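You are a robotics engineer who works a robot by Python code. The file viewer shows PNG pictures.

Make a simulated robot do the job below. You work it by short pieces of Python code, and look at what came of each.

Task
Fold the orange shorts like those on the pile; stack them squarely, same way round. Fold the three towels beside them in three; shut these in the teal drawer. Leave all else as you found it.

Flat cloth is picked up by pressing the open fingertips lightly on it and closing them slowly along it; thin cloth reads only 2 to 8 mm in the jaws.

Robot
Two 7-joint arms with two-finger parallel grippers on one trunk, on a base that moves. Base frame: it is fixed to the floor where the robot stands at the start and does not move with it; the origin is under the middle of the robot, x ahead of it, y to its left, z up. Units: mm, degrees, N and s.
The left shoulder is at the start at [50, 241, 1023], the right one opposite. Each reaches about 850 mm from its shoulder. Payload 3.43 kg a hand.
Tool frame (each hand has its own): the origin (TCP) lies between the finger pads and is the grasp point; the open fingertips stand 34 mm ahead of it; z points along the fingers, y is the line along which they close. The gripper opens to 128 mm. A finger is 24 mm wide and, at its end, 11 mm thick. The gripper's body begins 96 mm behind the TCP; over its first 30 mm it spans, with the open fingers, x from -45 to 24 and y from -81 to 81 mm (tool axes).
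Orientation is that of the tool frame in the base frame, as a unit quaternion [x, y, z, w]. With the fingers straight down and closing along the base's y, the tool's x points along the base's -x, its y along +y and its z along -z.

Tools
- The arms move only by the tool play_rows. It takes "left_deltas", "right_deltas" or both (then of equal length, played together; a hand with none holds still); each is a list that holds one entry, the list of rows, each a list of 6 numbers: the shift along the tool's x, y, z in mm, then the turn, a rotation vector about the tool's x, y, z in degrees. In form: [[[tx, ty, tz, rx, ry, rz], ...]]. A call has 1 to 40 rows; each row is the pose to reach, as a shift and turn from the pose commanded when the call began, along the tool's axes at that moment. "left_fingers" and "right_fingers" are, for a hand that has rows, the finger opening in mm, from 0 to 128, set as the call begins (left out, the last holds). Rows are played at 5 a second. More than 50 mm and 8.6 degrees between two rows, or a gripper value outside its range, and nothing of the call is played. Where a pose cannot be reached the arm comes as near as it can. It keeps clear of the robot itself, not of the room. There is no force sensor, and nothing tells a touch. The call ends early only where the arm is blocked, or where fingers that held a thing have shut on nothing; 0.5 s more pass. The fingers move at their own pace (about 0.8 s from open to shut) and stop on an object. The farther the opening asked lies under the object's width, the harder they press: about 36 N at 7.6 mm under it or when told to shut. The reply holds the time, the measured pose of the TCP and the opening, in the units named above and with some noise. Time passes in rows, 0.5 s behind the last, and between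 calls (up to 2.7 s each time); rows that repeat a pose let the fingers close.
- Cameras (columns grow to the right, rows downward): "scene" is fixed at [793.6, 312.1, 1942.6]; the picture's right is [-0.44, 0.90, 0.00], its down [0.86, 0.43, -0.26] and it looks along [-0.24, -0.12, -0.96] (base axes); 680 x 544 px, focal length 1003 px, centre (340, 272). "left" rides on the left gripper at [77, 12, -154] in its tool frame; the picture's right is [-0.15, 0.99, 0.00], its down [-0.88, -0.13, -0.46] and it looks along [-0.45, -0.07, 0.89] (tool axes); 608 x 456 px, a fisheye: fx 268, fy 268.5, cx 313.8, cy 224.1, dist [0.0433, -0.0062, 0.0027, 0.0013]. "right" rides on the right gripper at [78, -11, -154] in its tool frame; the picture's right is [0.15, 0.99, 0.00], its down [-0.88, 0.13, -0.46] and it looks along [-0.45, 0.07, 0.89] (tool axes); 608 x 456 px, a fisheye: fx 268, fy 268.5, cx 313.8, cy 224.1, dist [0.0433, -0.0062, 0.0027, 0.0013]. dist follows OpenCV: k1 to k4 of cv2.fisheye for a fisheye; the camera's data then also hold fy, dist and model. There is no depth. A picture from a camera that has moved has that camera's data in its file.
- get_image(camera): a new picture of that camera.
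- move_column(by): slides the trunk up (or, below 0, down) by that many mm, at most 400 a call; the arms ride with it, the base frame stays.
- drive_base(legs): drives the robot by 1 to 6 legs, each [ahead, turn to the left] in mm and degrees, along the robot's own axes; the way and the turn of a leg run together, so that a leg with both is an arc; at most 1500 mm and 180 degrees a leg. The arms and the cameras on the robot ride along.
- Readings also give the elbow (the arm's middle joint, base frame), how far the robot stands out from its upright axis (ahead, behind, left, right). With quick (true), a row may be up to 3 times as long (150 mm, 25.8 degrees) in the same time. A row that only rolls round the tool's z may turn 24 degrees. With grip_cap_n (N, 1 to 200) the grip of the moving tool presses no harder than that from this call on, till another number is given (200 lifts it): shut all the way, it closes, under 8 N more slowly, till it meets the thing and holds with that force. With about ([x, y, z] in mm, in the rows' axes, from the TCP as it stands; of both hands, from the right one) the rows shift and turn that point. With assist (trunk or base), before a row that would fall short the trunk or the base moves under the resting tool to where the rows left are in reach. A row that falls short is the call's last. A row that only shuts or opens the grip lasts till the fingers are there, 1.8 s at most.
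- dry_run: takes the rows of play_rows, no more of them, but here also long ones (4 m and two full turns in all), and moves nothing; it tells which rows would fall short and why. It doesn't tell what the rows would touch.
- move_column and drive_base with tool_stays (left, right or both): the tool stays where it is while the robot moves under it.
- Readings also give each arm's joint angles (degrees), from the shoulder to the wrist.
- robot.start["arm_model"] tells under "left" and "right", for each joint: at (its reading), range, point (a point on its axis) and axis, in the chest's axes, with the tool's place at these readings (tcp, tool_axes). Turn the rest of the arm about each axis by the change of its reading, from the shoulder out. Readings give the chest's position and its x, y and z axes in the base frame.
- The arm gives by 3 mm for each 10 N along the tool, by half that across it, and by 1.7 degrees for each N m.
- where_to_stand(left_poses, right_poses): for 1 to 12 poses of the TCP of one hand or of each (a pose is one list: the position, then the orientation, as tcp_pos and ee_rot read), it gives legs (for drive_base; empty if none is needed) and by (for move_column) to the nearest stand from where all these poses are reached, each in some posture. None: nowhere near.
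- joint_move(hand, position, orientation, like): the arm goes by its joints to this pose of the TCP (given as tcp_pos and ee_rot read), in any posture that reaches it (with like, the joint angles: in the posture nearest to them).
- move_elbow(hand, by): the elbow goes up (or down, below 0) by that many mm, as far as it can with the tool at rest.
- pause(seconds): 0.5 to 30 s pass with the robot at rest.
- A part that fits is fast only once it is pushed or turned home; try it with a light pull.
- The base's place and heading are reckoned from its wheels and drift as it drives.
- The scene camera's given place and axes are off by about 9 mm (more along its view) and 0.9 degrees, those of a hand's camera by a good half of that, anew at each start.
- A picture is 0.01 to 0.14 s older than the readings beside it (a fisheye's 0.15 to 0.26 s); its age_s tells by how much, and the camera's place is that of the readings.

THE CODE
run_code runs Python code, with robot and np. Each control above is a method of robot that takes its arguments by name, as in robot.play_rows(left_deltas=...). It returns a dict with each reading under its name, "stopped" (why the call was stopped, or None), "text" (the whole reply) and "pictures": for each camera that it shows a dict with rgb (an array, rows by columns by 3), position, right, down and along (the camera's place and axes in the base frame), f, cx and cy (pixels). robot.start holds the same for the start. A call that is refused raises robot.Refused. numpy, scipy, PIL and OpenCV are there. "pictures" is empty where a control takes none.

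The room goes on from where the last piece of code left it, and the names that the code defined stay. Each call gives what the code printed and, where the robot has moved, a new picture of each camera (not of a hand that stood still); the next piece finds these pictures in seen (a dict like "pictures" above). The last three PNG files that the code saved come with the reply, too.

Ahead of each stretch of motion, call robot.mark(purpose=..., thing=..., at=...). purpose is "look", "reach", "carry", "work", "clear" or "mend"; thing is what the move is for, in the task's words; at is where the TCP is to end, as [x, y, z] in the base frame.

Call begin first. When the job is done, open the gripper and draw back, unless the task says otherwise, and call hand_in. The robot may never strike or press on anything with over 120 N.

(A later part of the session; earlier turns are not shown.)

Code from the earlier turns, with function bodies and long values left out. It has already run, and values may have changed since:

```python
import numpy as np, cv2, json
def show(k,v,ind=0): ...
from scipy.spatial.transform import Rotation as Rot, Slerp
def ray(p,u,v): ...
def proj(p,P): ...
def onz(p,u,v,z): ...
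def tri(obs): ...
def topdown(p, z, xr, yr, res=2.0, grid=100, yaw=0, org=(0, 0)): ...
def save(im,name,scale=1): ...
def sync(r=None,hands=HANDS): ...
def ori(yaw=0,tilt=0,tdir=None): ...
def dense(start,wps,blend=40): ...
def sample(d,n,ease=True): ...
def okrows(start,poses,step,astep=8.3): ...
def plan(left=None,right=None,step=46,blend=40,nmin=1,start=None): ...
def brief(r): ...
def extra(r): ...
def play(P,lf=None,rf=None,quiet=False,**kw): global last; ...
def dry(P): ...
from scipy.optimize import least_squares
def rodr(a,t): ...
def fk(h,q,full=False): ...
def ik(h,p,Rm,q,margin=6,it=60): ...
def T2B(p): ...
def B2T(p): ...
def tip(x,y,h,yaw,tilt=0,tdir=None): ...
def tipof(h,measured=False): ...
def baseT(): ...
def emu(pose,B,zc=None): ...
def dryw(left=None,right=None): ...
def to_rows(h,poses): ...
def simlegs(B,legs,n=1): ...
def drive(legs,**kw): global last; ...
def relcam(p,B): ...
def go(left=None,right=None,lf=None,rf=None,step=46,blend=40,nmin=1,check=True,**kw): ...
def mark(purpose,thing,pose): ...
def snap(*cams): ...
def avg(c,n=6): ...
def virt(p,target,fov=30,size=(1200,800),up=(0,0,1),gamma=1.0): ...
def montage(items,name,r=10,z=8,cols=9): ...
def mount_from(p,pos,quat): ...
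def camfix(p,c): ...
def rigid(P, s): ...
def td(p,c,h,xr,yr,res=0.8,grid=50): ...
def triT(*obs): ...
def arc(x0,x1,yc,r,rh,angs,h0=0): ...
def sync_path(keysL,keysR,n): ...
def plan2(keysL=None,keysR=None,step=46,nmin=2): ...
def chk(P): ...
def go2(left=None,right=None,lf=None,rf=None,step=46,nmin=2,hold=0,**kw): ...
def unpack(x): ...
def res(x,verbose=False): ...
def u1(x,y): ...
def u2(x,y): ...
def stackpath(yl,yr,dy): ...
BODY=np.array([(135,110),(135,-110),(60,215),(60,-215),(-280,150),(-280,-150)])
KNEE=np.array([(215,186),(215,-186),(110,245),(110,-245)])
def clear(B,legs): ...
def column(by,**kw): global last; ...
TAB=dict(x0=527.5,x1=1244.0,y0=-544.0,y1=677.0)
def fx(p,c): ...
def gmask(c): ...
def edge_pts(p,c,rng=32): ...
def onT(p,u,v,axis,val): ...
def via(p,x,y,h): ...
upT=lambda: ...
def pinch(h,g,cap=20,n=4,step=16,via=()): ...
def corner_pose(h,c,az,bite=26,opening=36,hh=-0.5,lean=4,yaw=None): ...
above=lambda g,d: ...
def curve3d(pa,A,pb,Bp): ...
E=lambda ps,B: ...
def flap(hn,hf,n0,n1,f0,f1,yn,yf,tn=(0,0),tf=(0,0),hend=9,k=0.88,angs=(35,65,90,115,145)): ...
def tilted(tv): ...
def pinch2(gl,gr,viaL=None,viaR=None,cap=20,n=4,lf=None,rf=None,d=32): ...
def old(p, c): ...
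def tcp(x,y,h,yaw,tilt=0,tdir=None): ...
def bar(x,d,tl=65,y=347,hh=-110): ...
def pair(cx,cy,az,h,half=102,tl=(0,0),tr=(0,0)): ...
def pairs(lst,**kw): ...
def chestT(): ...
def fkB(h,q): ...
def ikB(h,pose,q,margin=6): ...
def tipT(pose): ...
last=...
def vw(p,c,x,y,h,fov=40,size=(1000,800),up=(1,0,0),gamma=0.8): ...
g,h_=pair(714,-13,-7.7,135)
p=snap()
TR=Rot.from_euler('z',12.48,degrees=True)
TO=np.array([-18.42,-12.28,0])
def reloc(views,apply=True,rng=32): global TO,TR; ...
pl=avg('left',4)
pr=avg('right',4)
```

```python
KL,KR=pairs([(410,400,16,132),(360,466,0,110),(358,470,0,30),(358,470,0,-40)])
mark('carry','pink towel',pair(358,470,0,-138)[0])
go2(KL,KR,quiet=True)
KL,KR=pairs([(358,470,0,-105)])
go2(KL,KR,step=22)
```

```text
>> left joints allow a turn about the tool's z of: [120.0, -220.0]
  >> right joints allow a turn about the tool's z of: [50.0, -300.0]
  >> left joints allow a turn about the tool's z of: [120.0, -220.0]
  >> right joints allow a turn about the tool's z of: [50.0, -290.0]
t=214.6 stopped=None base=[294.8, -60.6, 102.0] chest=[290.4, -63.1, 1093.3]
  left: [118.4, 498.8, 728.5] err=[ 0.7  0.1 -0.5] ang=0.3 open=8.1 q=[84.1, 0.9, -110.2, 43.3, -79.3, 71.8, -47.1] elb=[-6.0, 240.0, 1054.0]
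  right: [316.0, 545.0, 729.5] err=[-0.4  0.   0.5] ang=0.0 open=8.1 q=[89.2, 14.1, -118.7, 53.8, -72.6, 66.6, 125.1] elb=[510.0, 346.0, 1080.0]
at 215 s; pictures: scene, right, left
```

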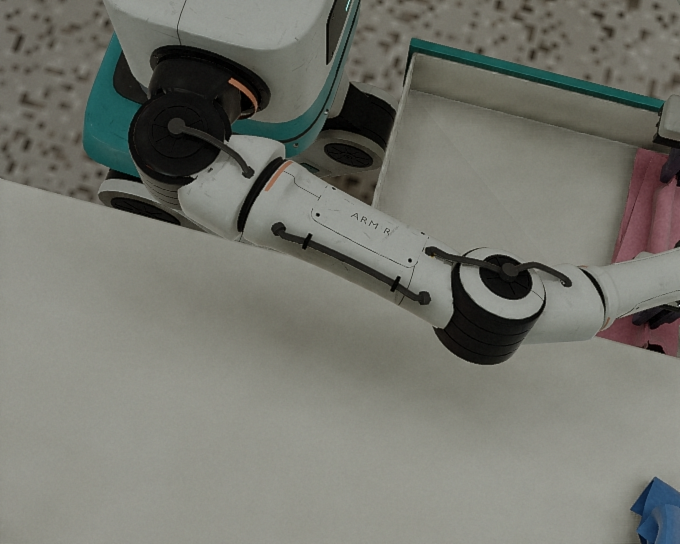

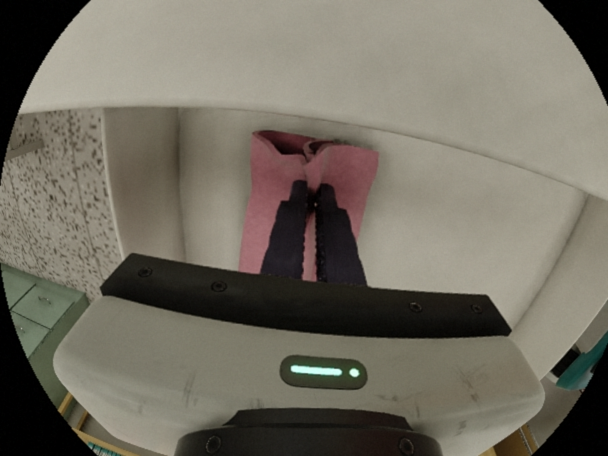

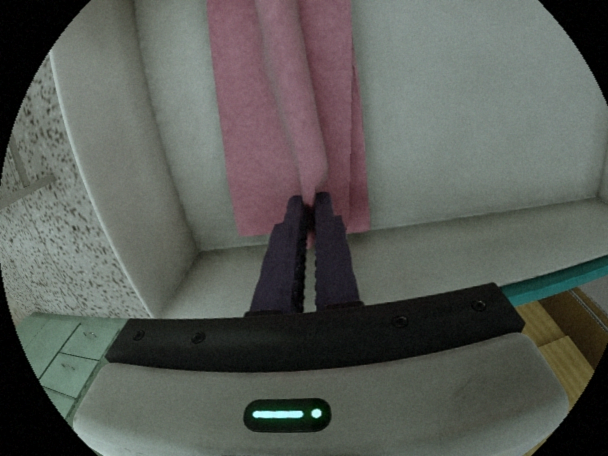

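```python
pl=avg('left',5); pr=avg('right',5)
save(vw(pr,'right',495,470,-125,40,gamma=0.7)['rgb'],'a.png')
save(vw(pl,'left',300,470,-130,75,(1000,900))['rgb'],'b.png')
```

```text
at 215 s; pictures: a.png, b.png
```

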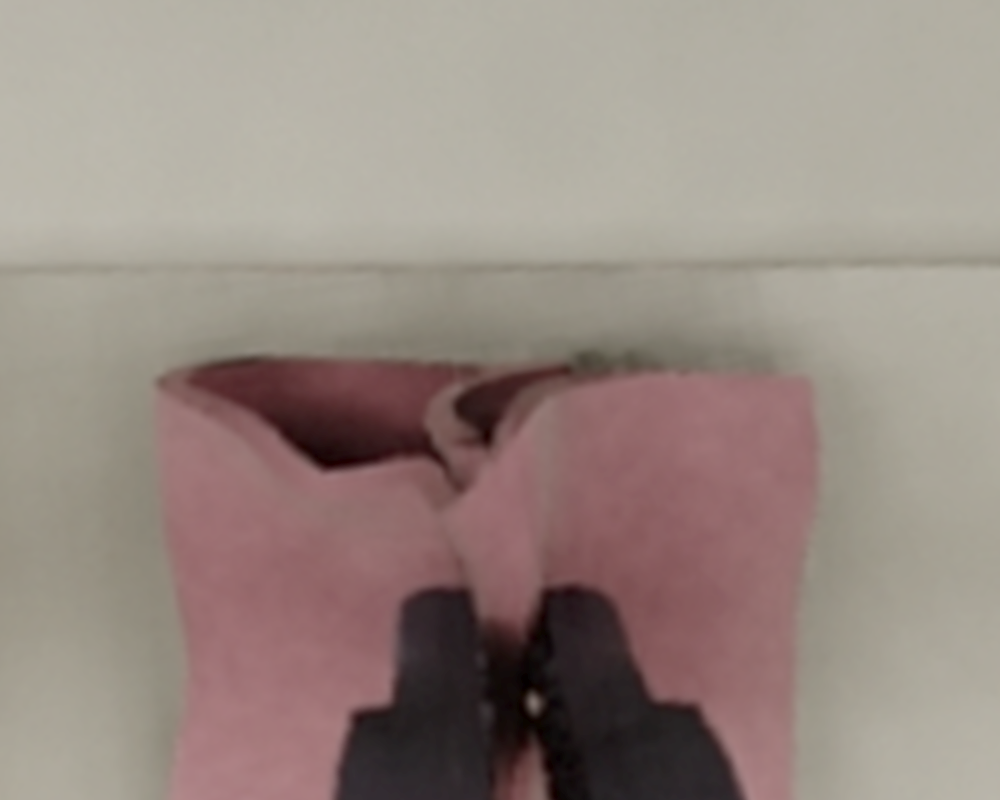

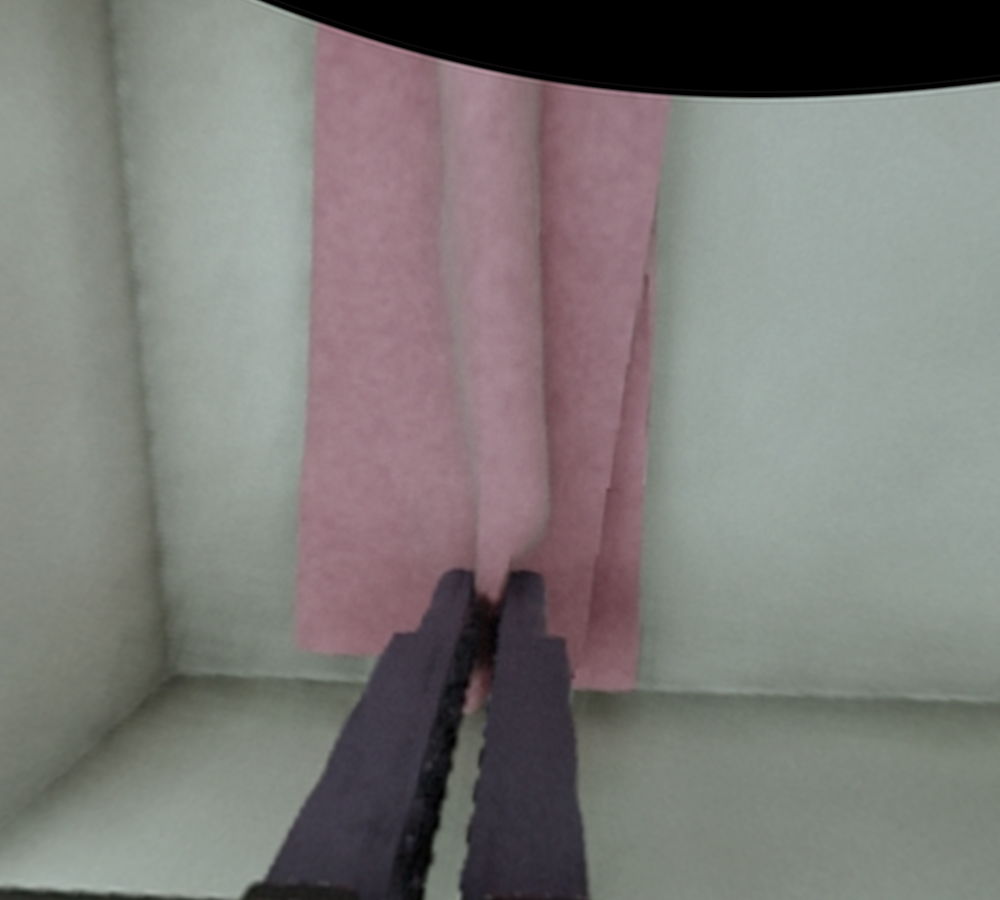

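```python
mark('mend','pink towel',pair(358,470,0,-138)[0])
KL,KR=pairs([(358,480,0,-86),(358,510,0,-74)])
go2(KL,KR,step=16)
pl=avg('left',4); pr=avg('right',4)
save(vw(pr,'right',495,500,-110,40,gamma=0.7)['rgb'],'a.png')
```

```text
>> left joints allow a turn about the tool's z of: [0.0, 0.0]
  >> right joints allow a turn about the tool's z of: [60.0, -280.0]
t=216.2 stopped=None base=[294.8, -60.6, 102.0] chest=[290.4, -63.1, 1092.2]
  left: [109.2, 535.6, 760.0] err=[ 0.6 -2.  -0. ] ang=0.2 open=8.1 q=[80.8, -17.2, -114.2, 1.7, -68.9, 80.5, -69.8] elb=[92.0, 238.0, 1038.0]
  right: [307.1, 583.3, 761.4] err=[-0.2 -0.6  1.4] ang=0.2 open=8.1 q=[88.1, 6.7, -115.6, 34.9, -69.4, 74.1, 114.5] elb=[470.0, 342.0, 1073.0]
at 216 s; pictures: scene, right, left, a.png
```

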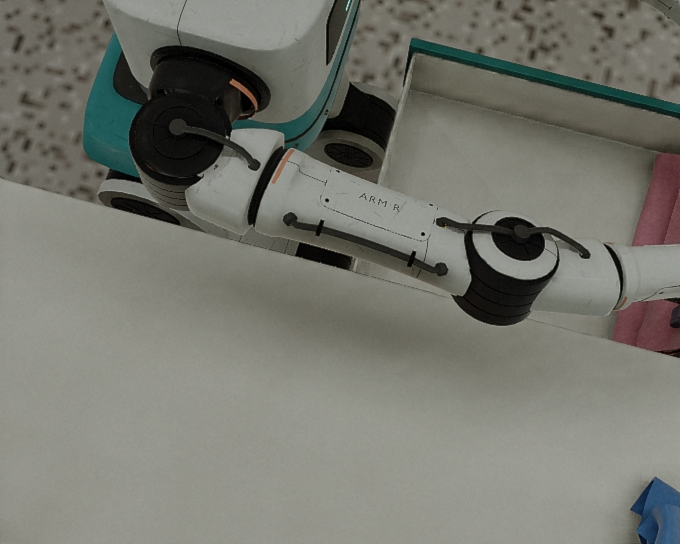

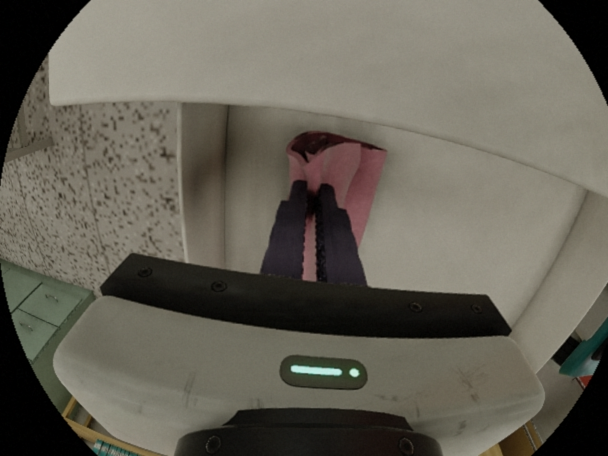

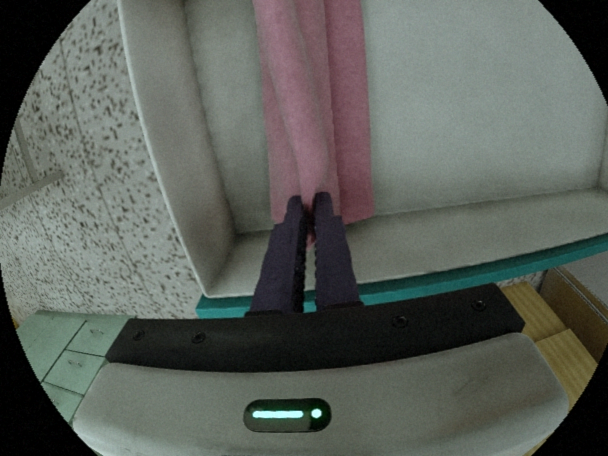

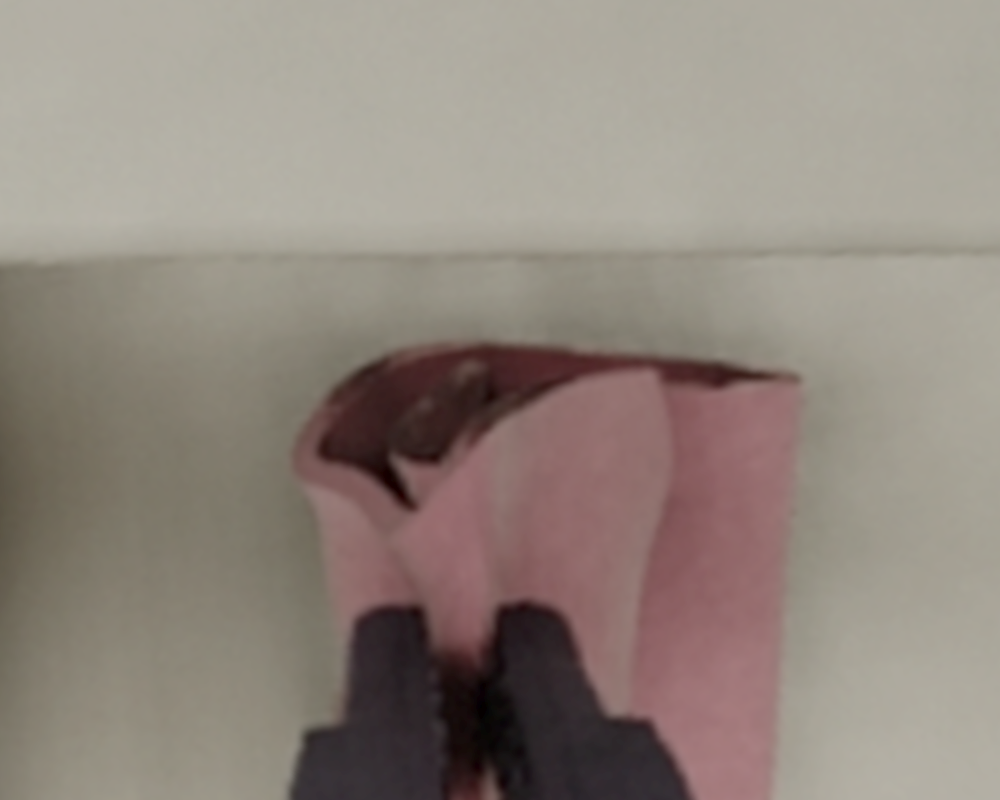

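```python
KL,KR=pairs([(358,500,0,-78),(358,478,0,-88)])
go2(KL,KR,step=14)
pl=avg('left',4); pr=avg('right',4)
save(vw(pr,'right',495,480,-115,40,gamma=0.7)['rgb'],'a.png')
```

```text
>> left joints allow a turn about the tool's z of: [120.0, -220.0]
  >> right joints allow a turn about the tool's z of: [50.0, -290.0]
t=217.7 stopped=None base=[294.8, -60.6, 102.0] chest=[290.4, -63.2, 1093.2]
  left: [115.8, 506.7, 746.3] err=[-0.1  0.2  0.3] ang=0.3 open=8.1 q=[86.0, 0.0, -111.0, 41.1, -76.8, 73.2, -48.9] elb=[-1.0, 242.0, 1064.0]
  right: [314.2, 552.7, 747.4] err=[-0.4 -0.   1.4] ang=0.1 open=8.2 q=[91.1, 13.2, -119.5, 52.0, -70.2, 68.1, 123.5] elb=[505.0, 346.0, 1089.0]
at 218 s; pictures: scene, right, left, a.png
```

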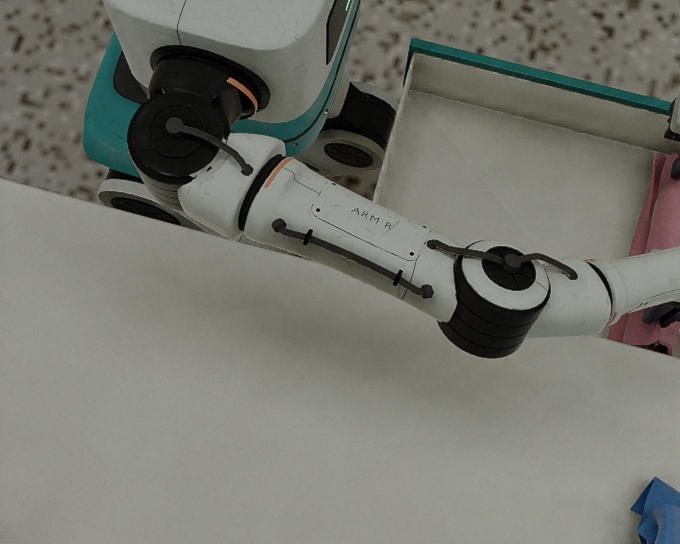

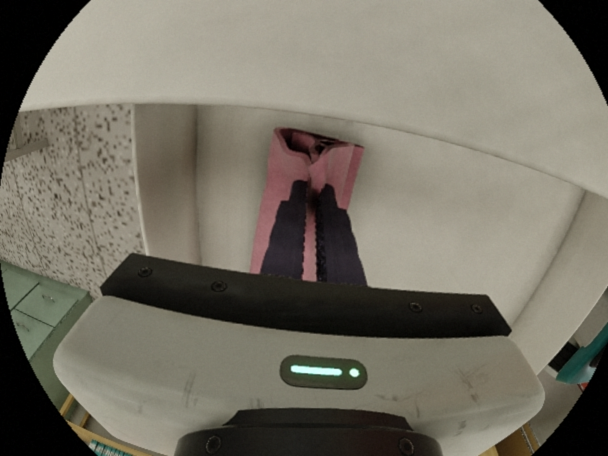

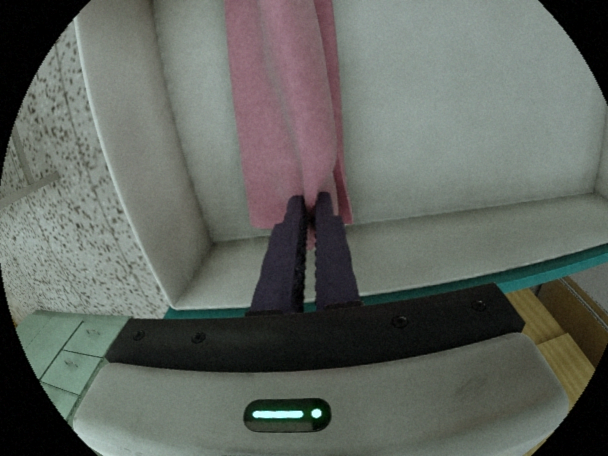

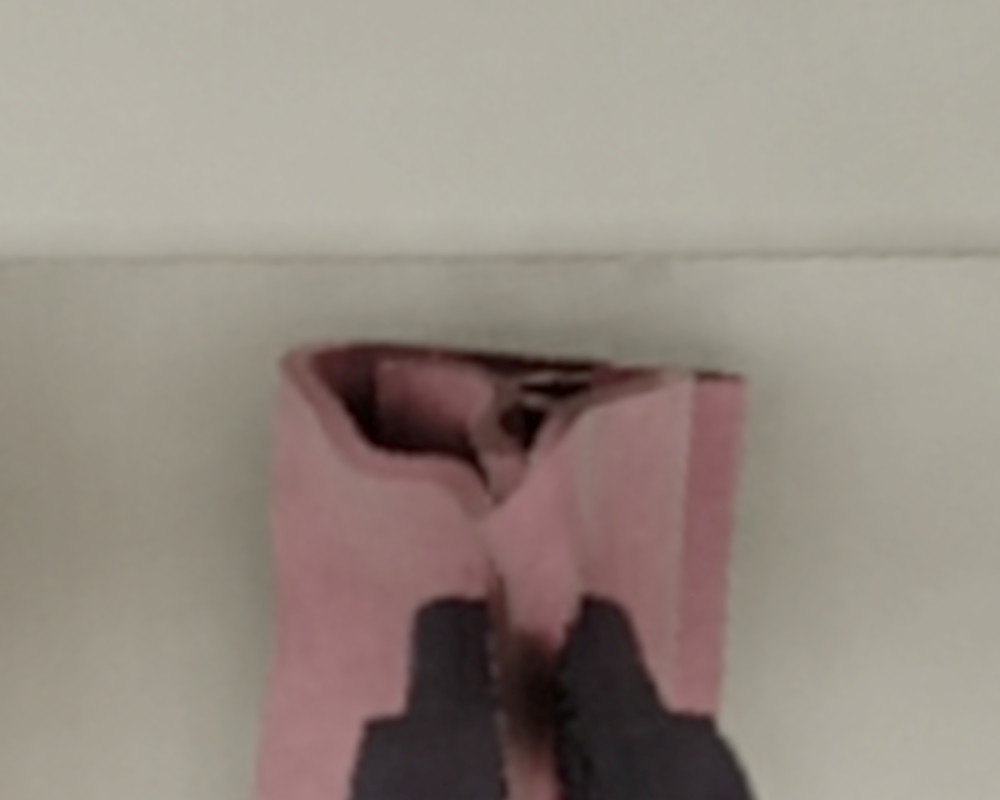

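```python
KL,KR=pairs([(358,462,0,-100),(358,448,0,-120)])
go2(KL,KR,step=14)
pl=avg('left',4); pr=avg('right',4)
save(vw(pr,'right',495,455,-130,45,gamma=0.7)['rgb'],'a.png')
```

```text
>> left joints allow a turn about the tool's z of: [130.0, -220.0]
  >> right joints allow a turn about the tool's z of: [40.0, -300.0]
t=219.1 stopped=None base=[294.8, -60.6, 102.0] chest=[290.5, -63.8, 1093.3]
  left: [123.5, 477.3, 716.2] err=[0.8 0.1 2.2] ang=0.4 open=8.1 q=[85.1, 4.1, -113.1, 52.8, -79.7, 68.2, -41.1] elb=[-23.0, 237.0, 1059.0]
  right: [320.9, 524.4, 716.9] err=[-0.5  0.9  2.9] ang=0.4 open=8.1 q=[90.5, 16.7, -121.8, 61.9, -73.5, 62.4, 130.0] elb=[525.0, 346.0, 1085.0]
at 219 s; pictures: scene, right, left, a.png
```

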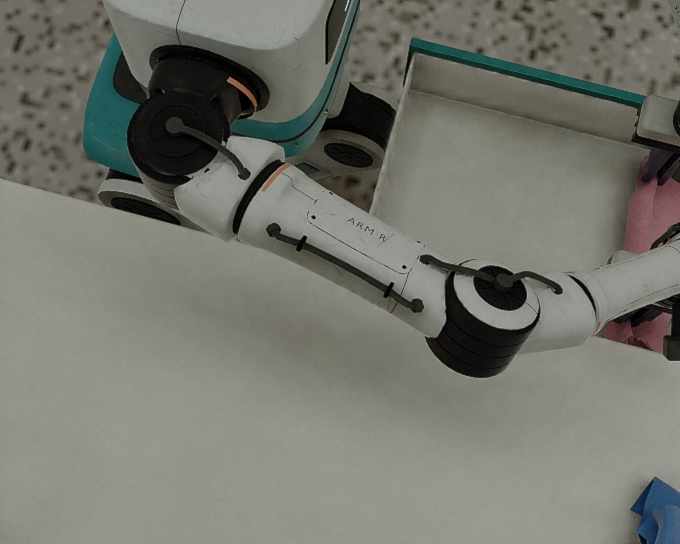

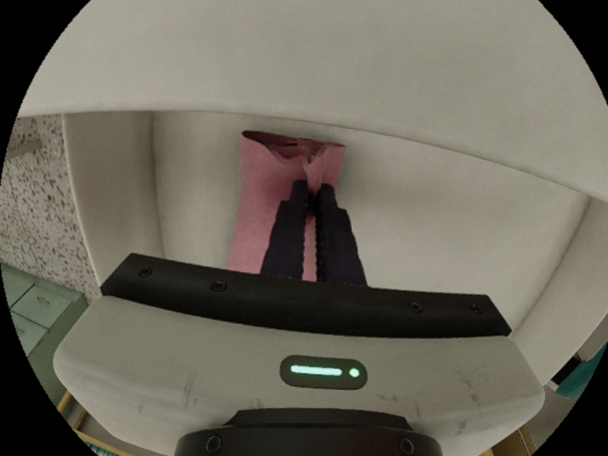

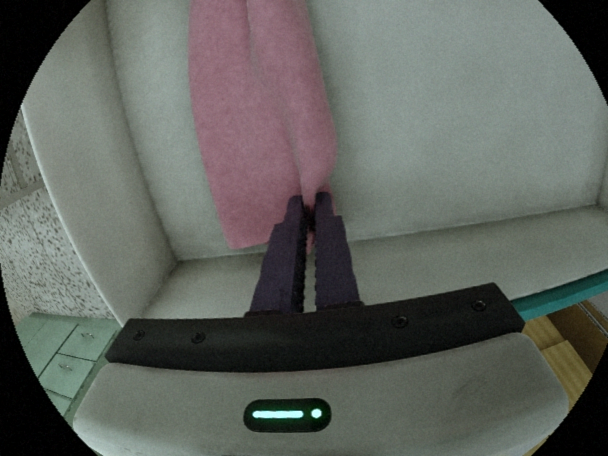

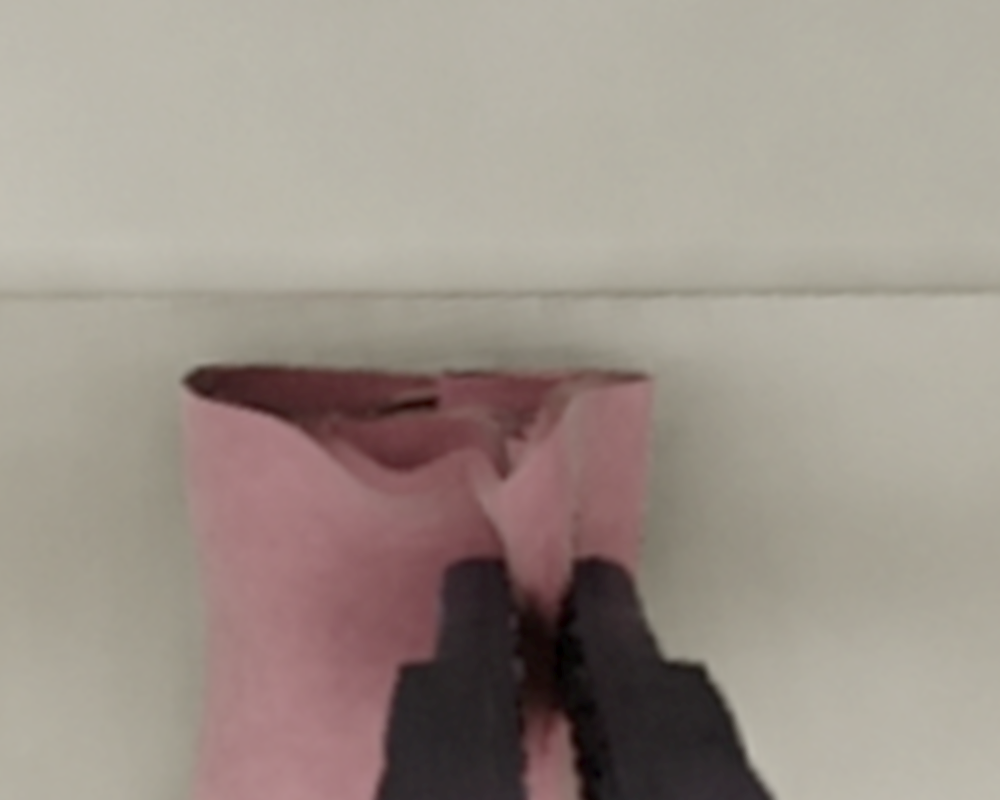

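```python
pl=avg('left',8); pr=avg('right',8); ps=avg('scene',6)
v=vw(pr,'right',495,455,-130,32,(1200,700),gamma=0.6)['rgb'].astype(np.float32)
v=np.clip(v+1.5*(v-cv2.GaussianBlur(v,(0,0),8)),0,255).astype(np.uint8); save(v,'a.png')
save(td(pl,'left',-130,(190,480),(360,600),0.35,50),'b.png')
save(ps['rgb'][120:380,560:680],'c.png',4.5)
```

```text
at 219 s; pictures: a.png, b.png, c.png
```

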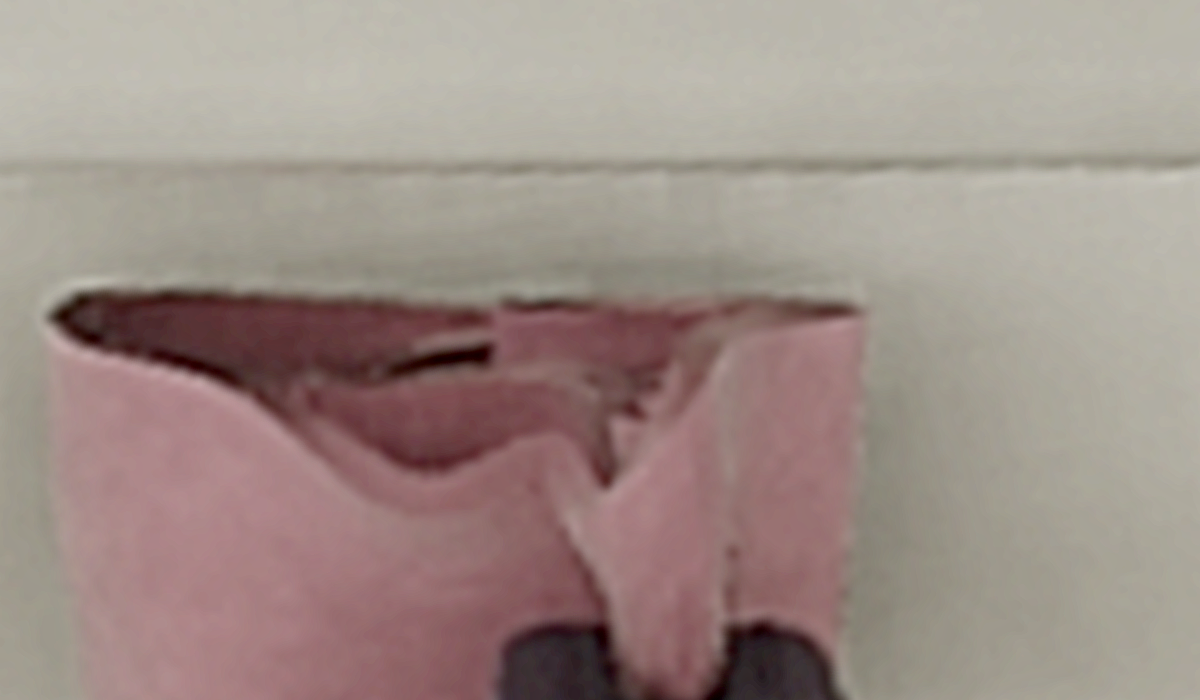

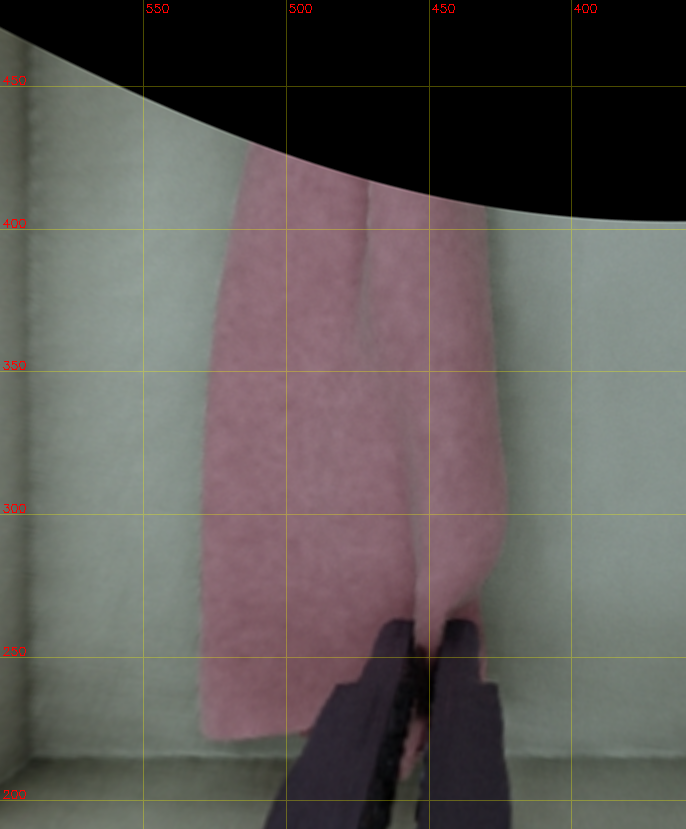

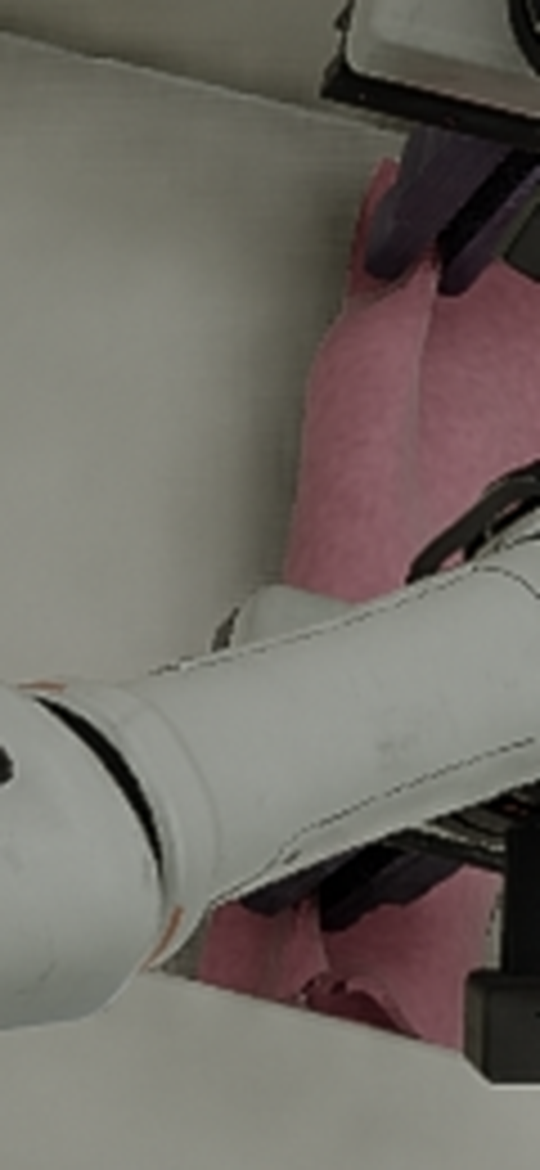

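```python
KL,KR=pairs([(358,458,0,-110),(358,472,0,-108)])
go2(KL,KR,step=14)
pl=avg('left',6); pr=avg('right',8)
def sharp(v,k=1.2,s=8):
    v=v.astype(np.float32); return np.clip(v+k*(v-cv2.GaussianBlur(v,(0,0),s)),0,255).astype(np.uint8)
save(sharp(vw(pr,'right',495,470,-125,38,(1200,700),gamma=0.6)['rgb']),'a.png')
save(td(pl,'left',-125,(190,480),(360,600),0.35,50),'b.png')
```

```text
>> left joints allow a turn about the tool's z of: [120.0, -220.0]
  >> right joints allow a turn about the tool's z of: [50.0, -290.0]
t=220.4 stopped=None base=[294.8, -60.6, 102.0] chest=[290.4, -63.2, 1093.2]
  left: [117.1, 500.5, 726.5] err=[-0.2 -0.1  0.5] ang=0.3 open=8.1 q=[84.2, 0.3, -111.5, 42.0, -77.8, 71.3, -48.0] elb=[-3.0, 240.0, 1054.0]
  right: [315.8, 546.1, 726.9] err=[-0.1 -0.8  0.9] ang=0.2 open=8.1 q=[89.3, 13.5, -119.9, 52.9, -71.2, 66.0, 124.5] elb=[507.0, 346.0, 1079.0]
at 220 s; pictures: scene, right, left, a.png, b.png
```

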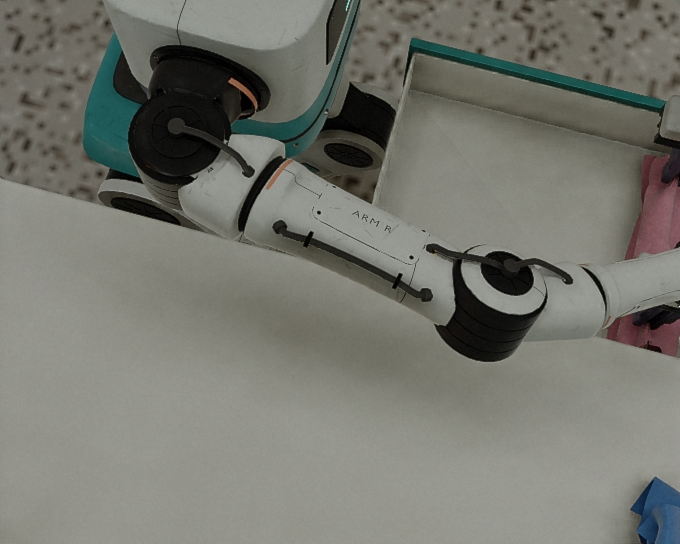

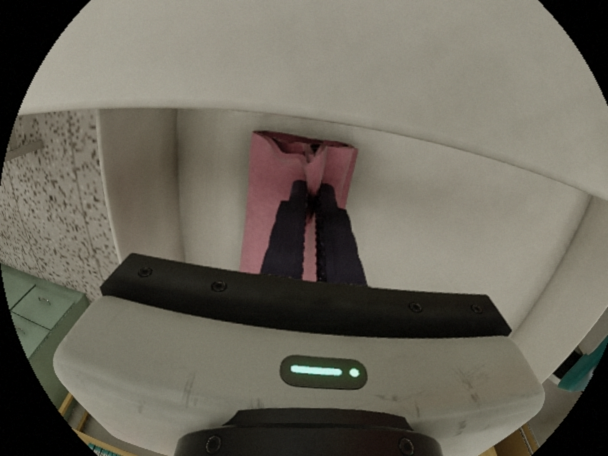

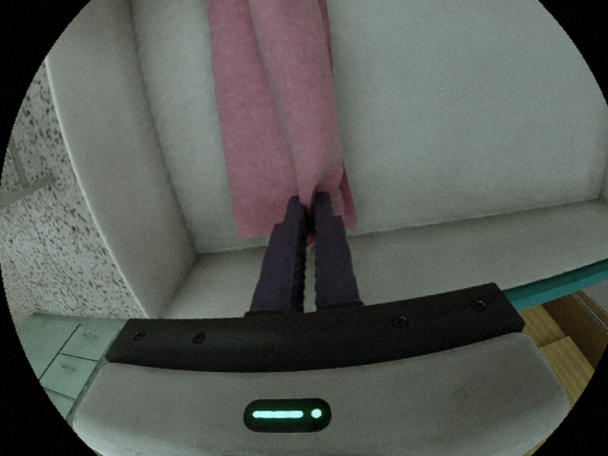

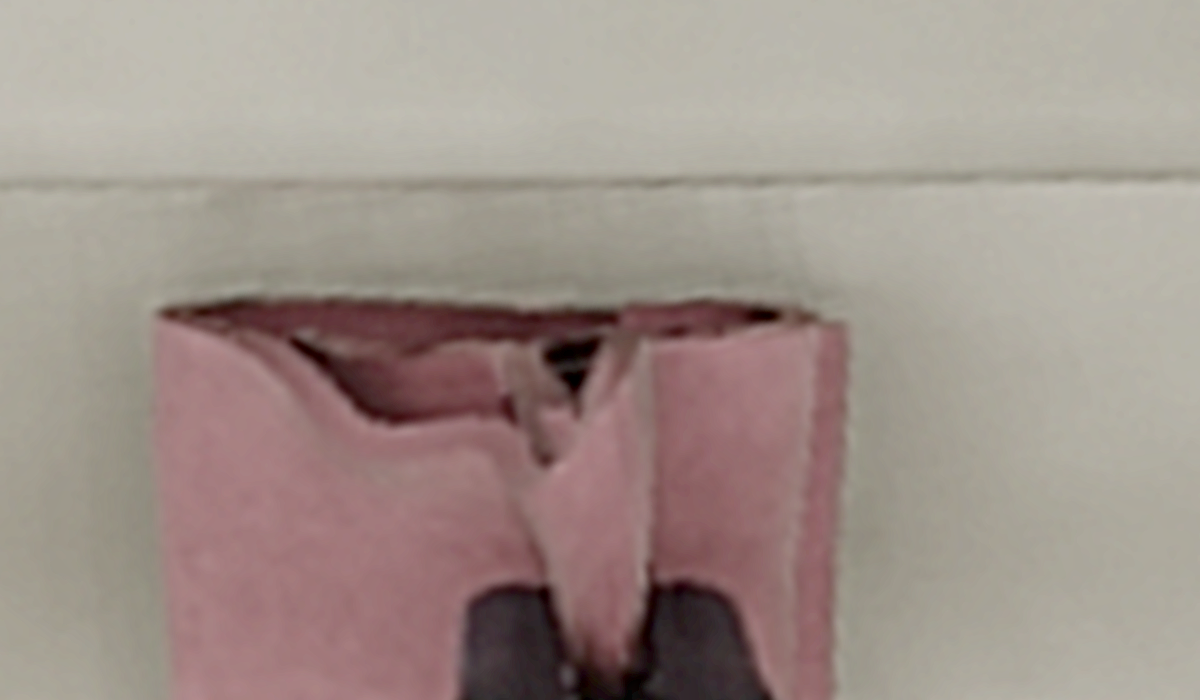

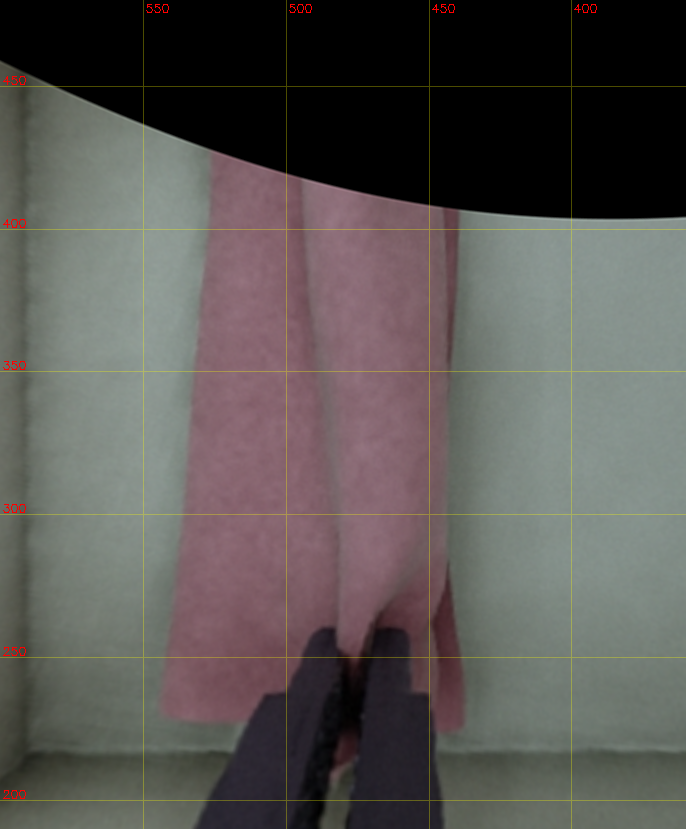

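```python
KL,KR=pairs([(358,482,0,-98),(358,492,0,-92)])
go2(KL,KR,step=14)
pl=avg('left',6); pr=avg('right',8)
save(sharp(vw(pr,'right',495,490,-120,38,(1200,700),gamma=0.6)['rgb']),'a.png')
save(td(pl,'left',-120,(190,480),(380,620),0.35,50),'b.png')
```

```text
>> left joints allow a turn about the tool's z of: [110.0, -230.0]
  >> right joints allow a turn about the tool's z of: [50.0, -290.0]
t=221.3 stopped=None base=[294.8, -60.6, 102.0] chest=[290.4, -63.2, 1093.2]
  left: [113.5, 519.7, 742.3] err=[ 0.8 -0.4  0.3] ang=0.2 open=8.1 q=[83.7, -4.2, -110.0, 30.8, -76.4, 74.7, -54.6] elb=[22.0, 243.0, 1053.0]
  right: [311.1, 565.8, 742.7] err=[-0.3 -0.6  0.7] ang=0.2 open=8.1 q=[88.7, 10.2, -118.3, 44.1, -69.5, 69.7, 119.5] elb=[489.0, 345.0, 1077.0]
at 222 s; pictures: scene, right, left, a.png, b.png
```

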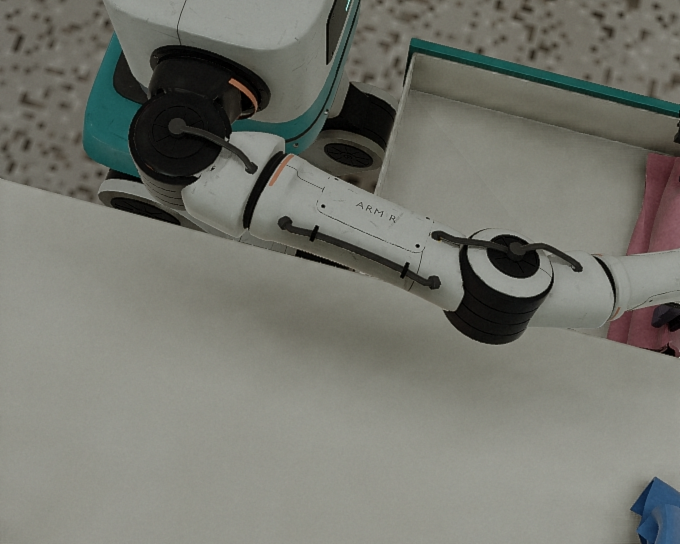

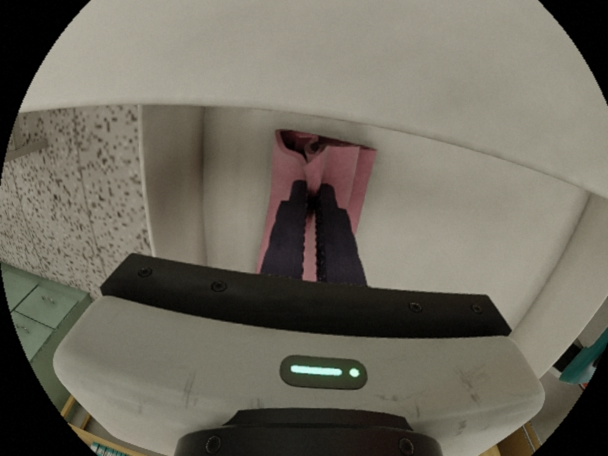

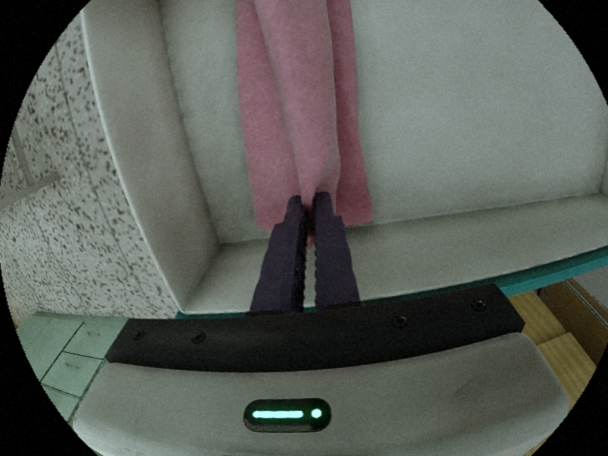

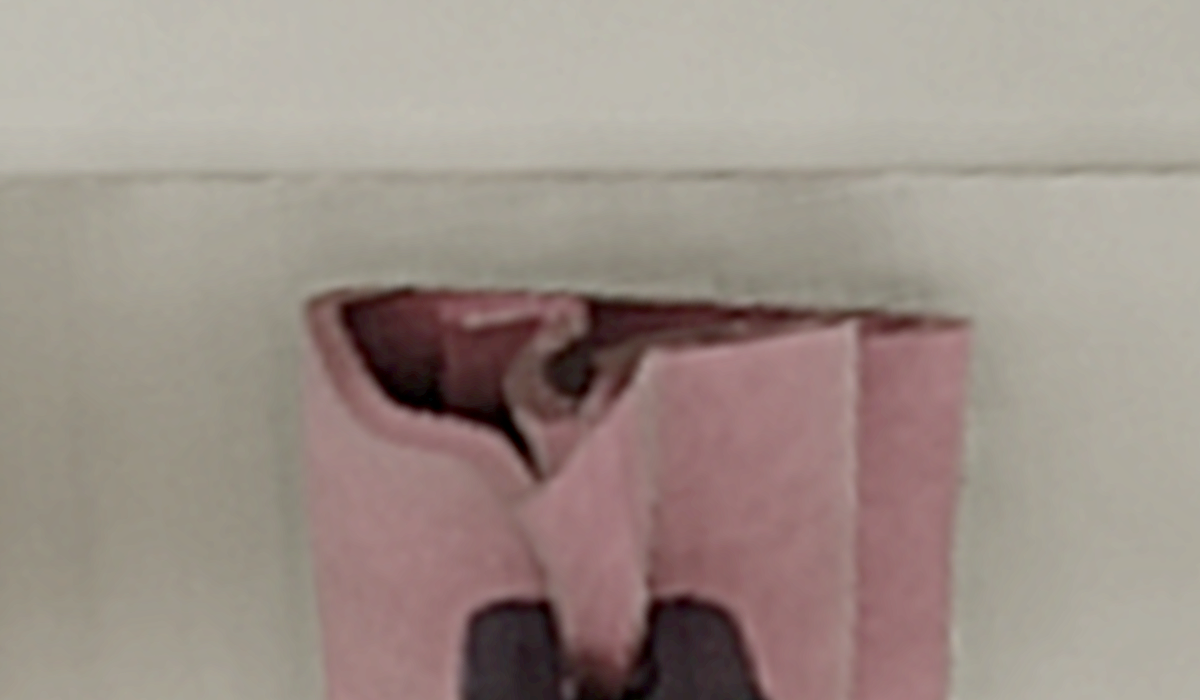

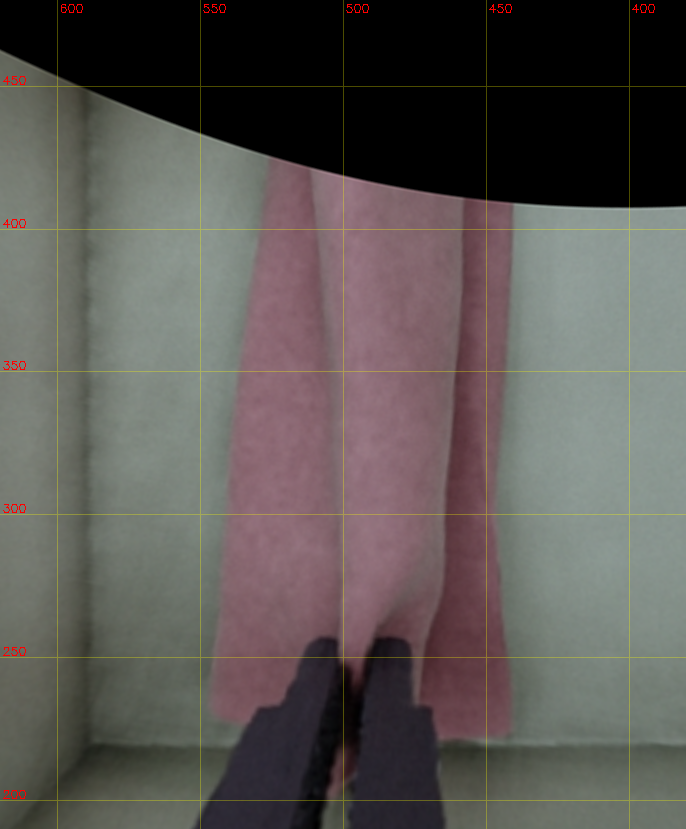

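```python
KL,KR=pairs([(358,491,0,-77)])
go2(KL,KR,step=14)
pl=avg('left',6); pr=avg('right',8); ps=avg('scene',6)
save(sharp(vw(pr,'right',495,490,-110,38,(1200,700),gamma=0.6)['rgb']),'a.png')
save(td(pl,'left',-110,(190,480),(380,620),0.35,50),'b.png')
save(ps['rgb'][120:380,560:680],'c.png',4.5)
```

```text
>> left joints allow a turn about the tool's z of: [120.0, -230.0]
  >> right joints allow a turn about the tool's z of: [50.0, -290.0]
t=222.4 stopped=None base=[294.8, -60.6, 102.0] chest=[290.3, -63.2, 1093.1]
  left: [112.8, 519.0, 757.0] err=[-0.1 -0.1  0. ] ang=0.3 open=8.1 q=[85.7, -2.7, -109.7, 34.1, -76.3, 75.4, -53.0] elb=[13.0, 243.0, 1063.0]
  right: [311.2, 565.6, 758.2] err=[-0.4  0.2  1.2] ang=0.2 open=8.1 q=[90.6, 11.0, -118.0, 46.0, -69.4, 70.8, 120.3] elb=[493.0, 345.0, 1087.0]
at 223 s; pictures: scene, right, left, a.png, b.png, c.png
```

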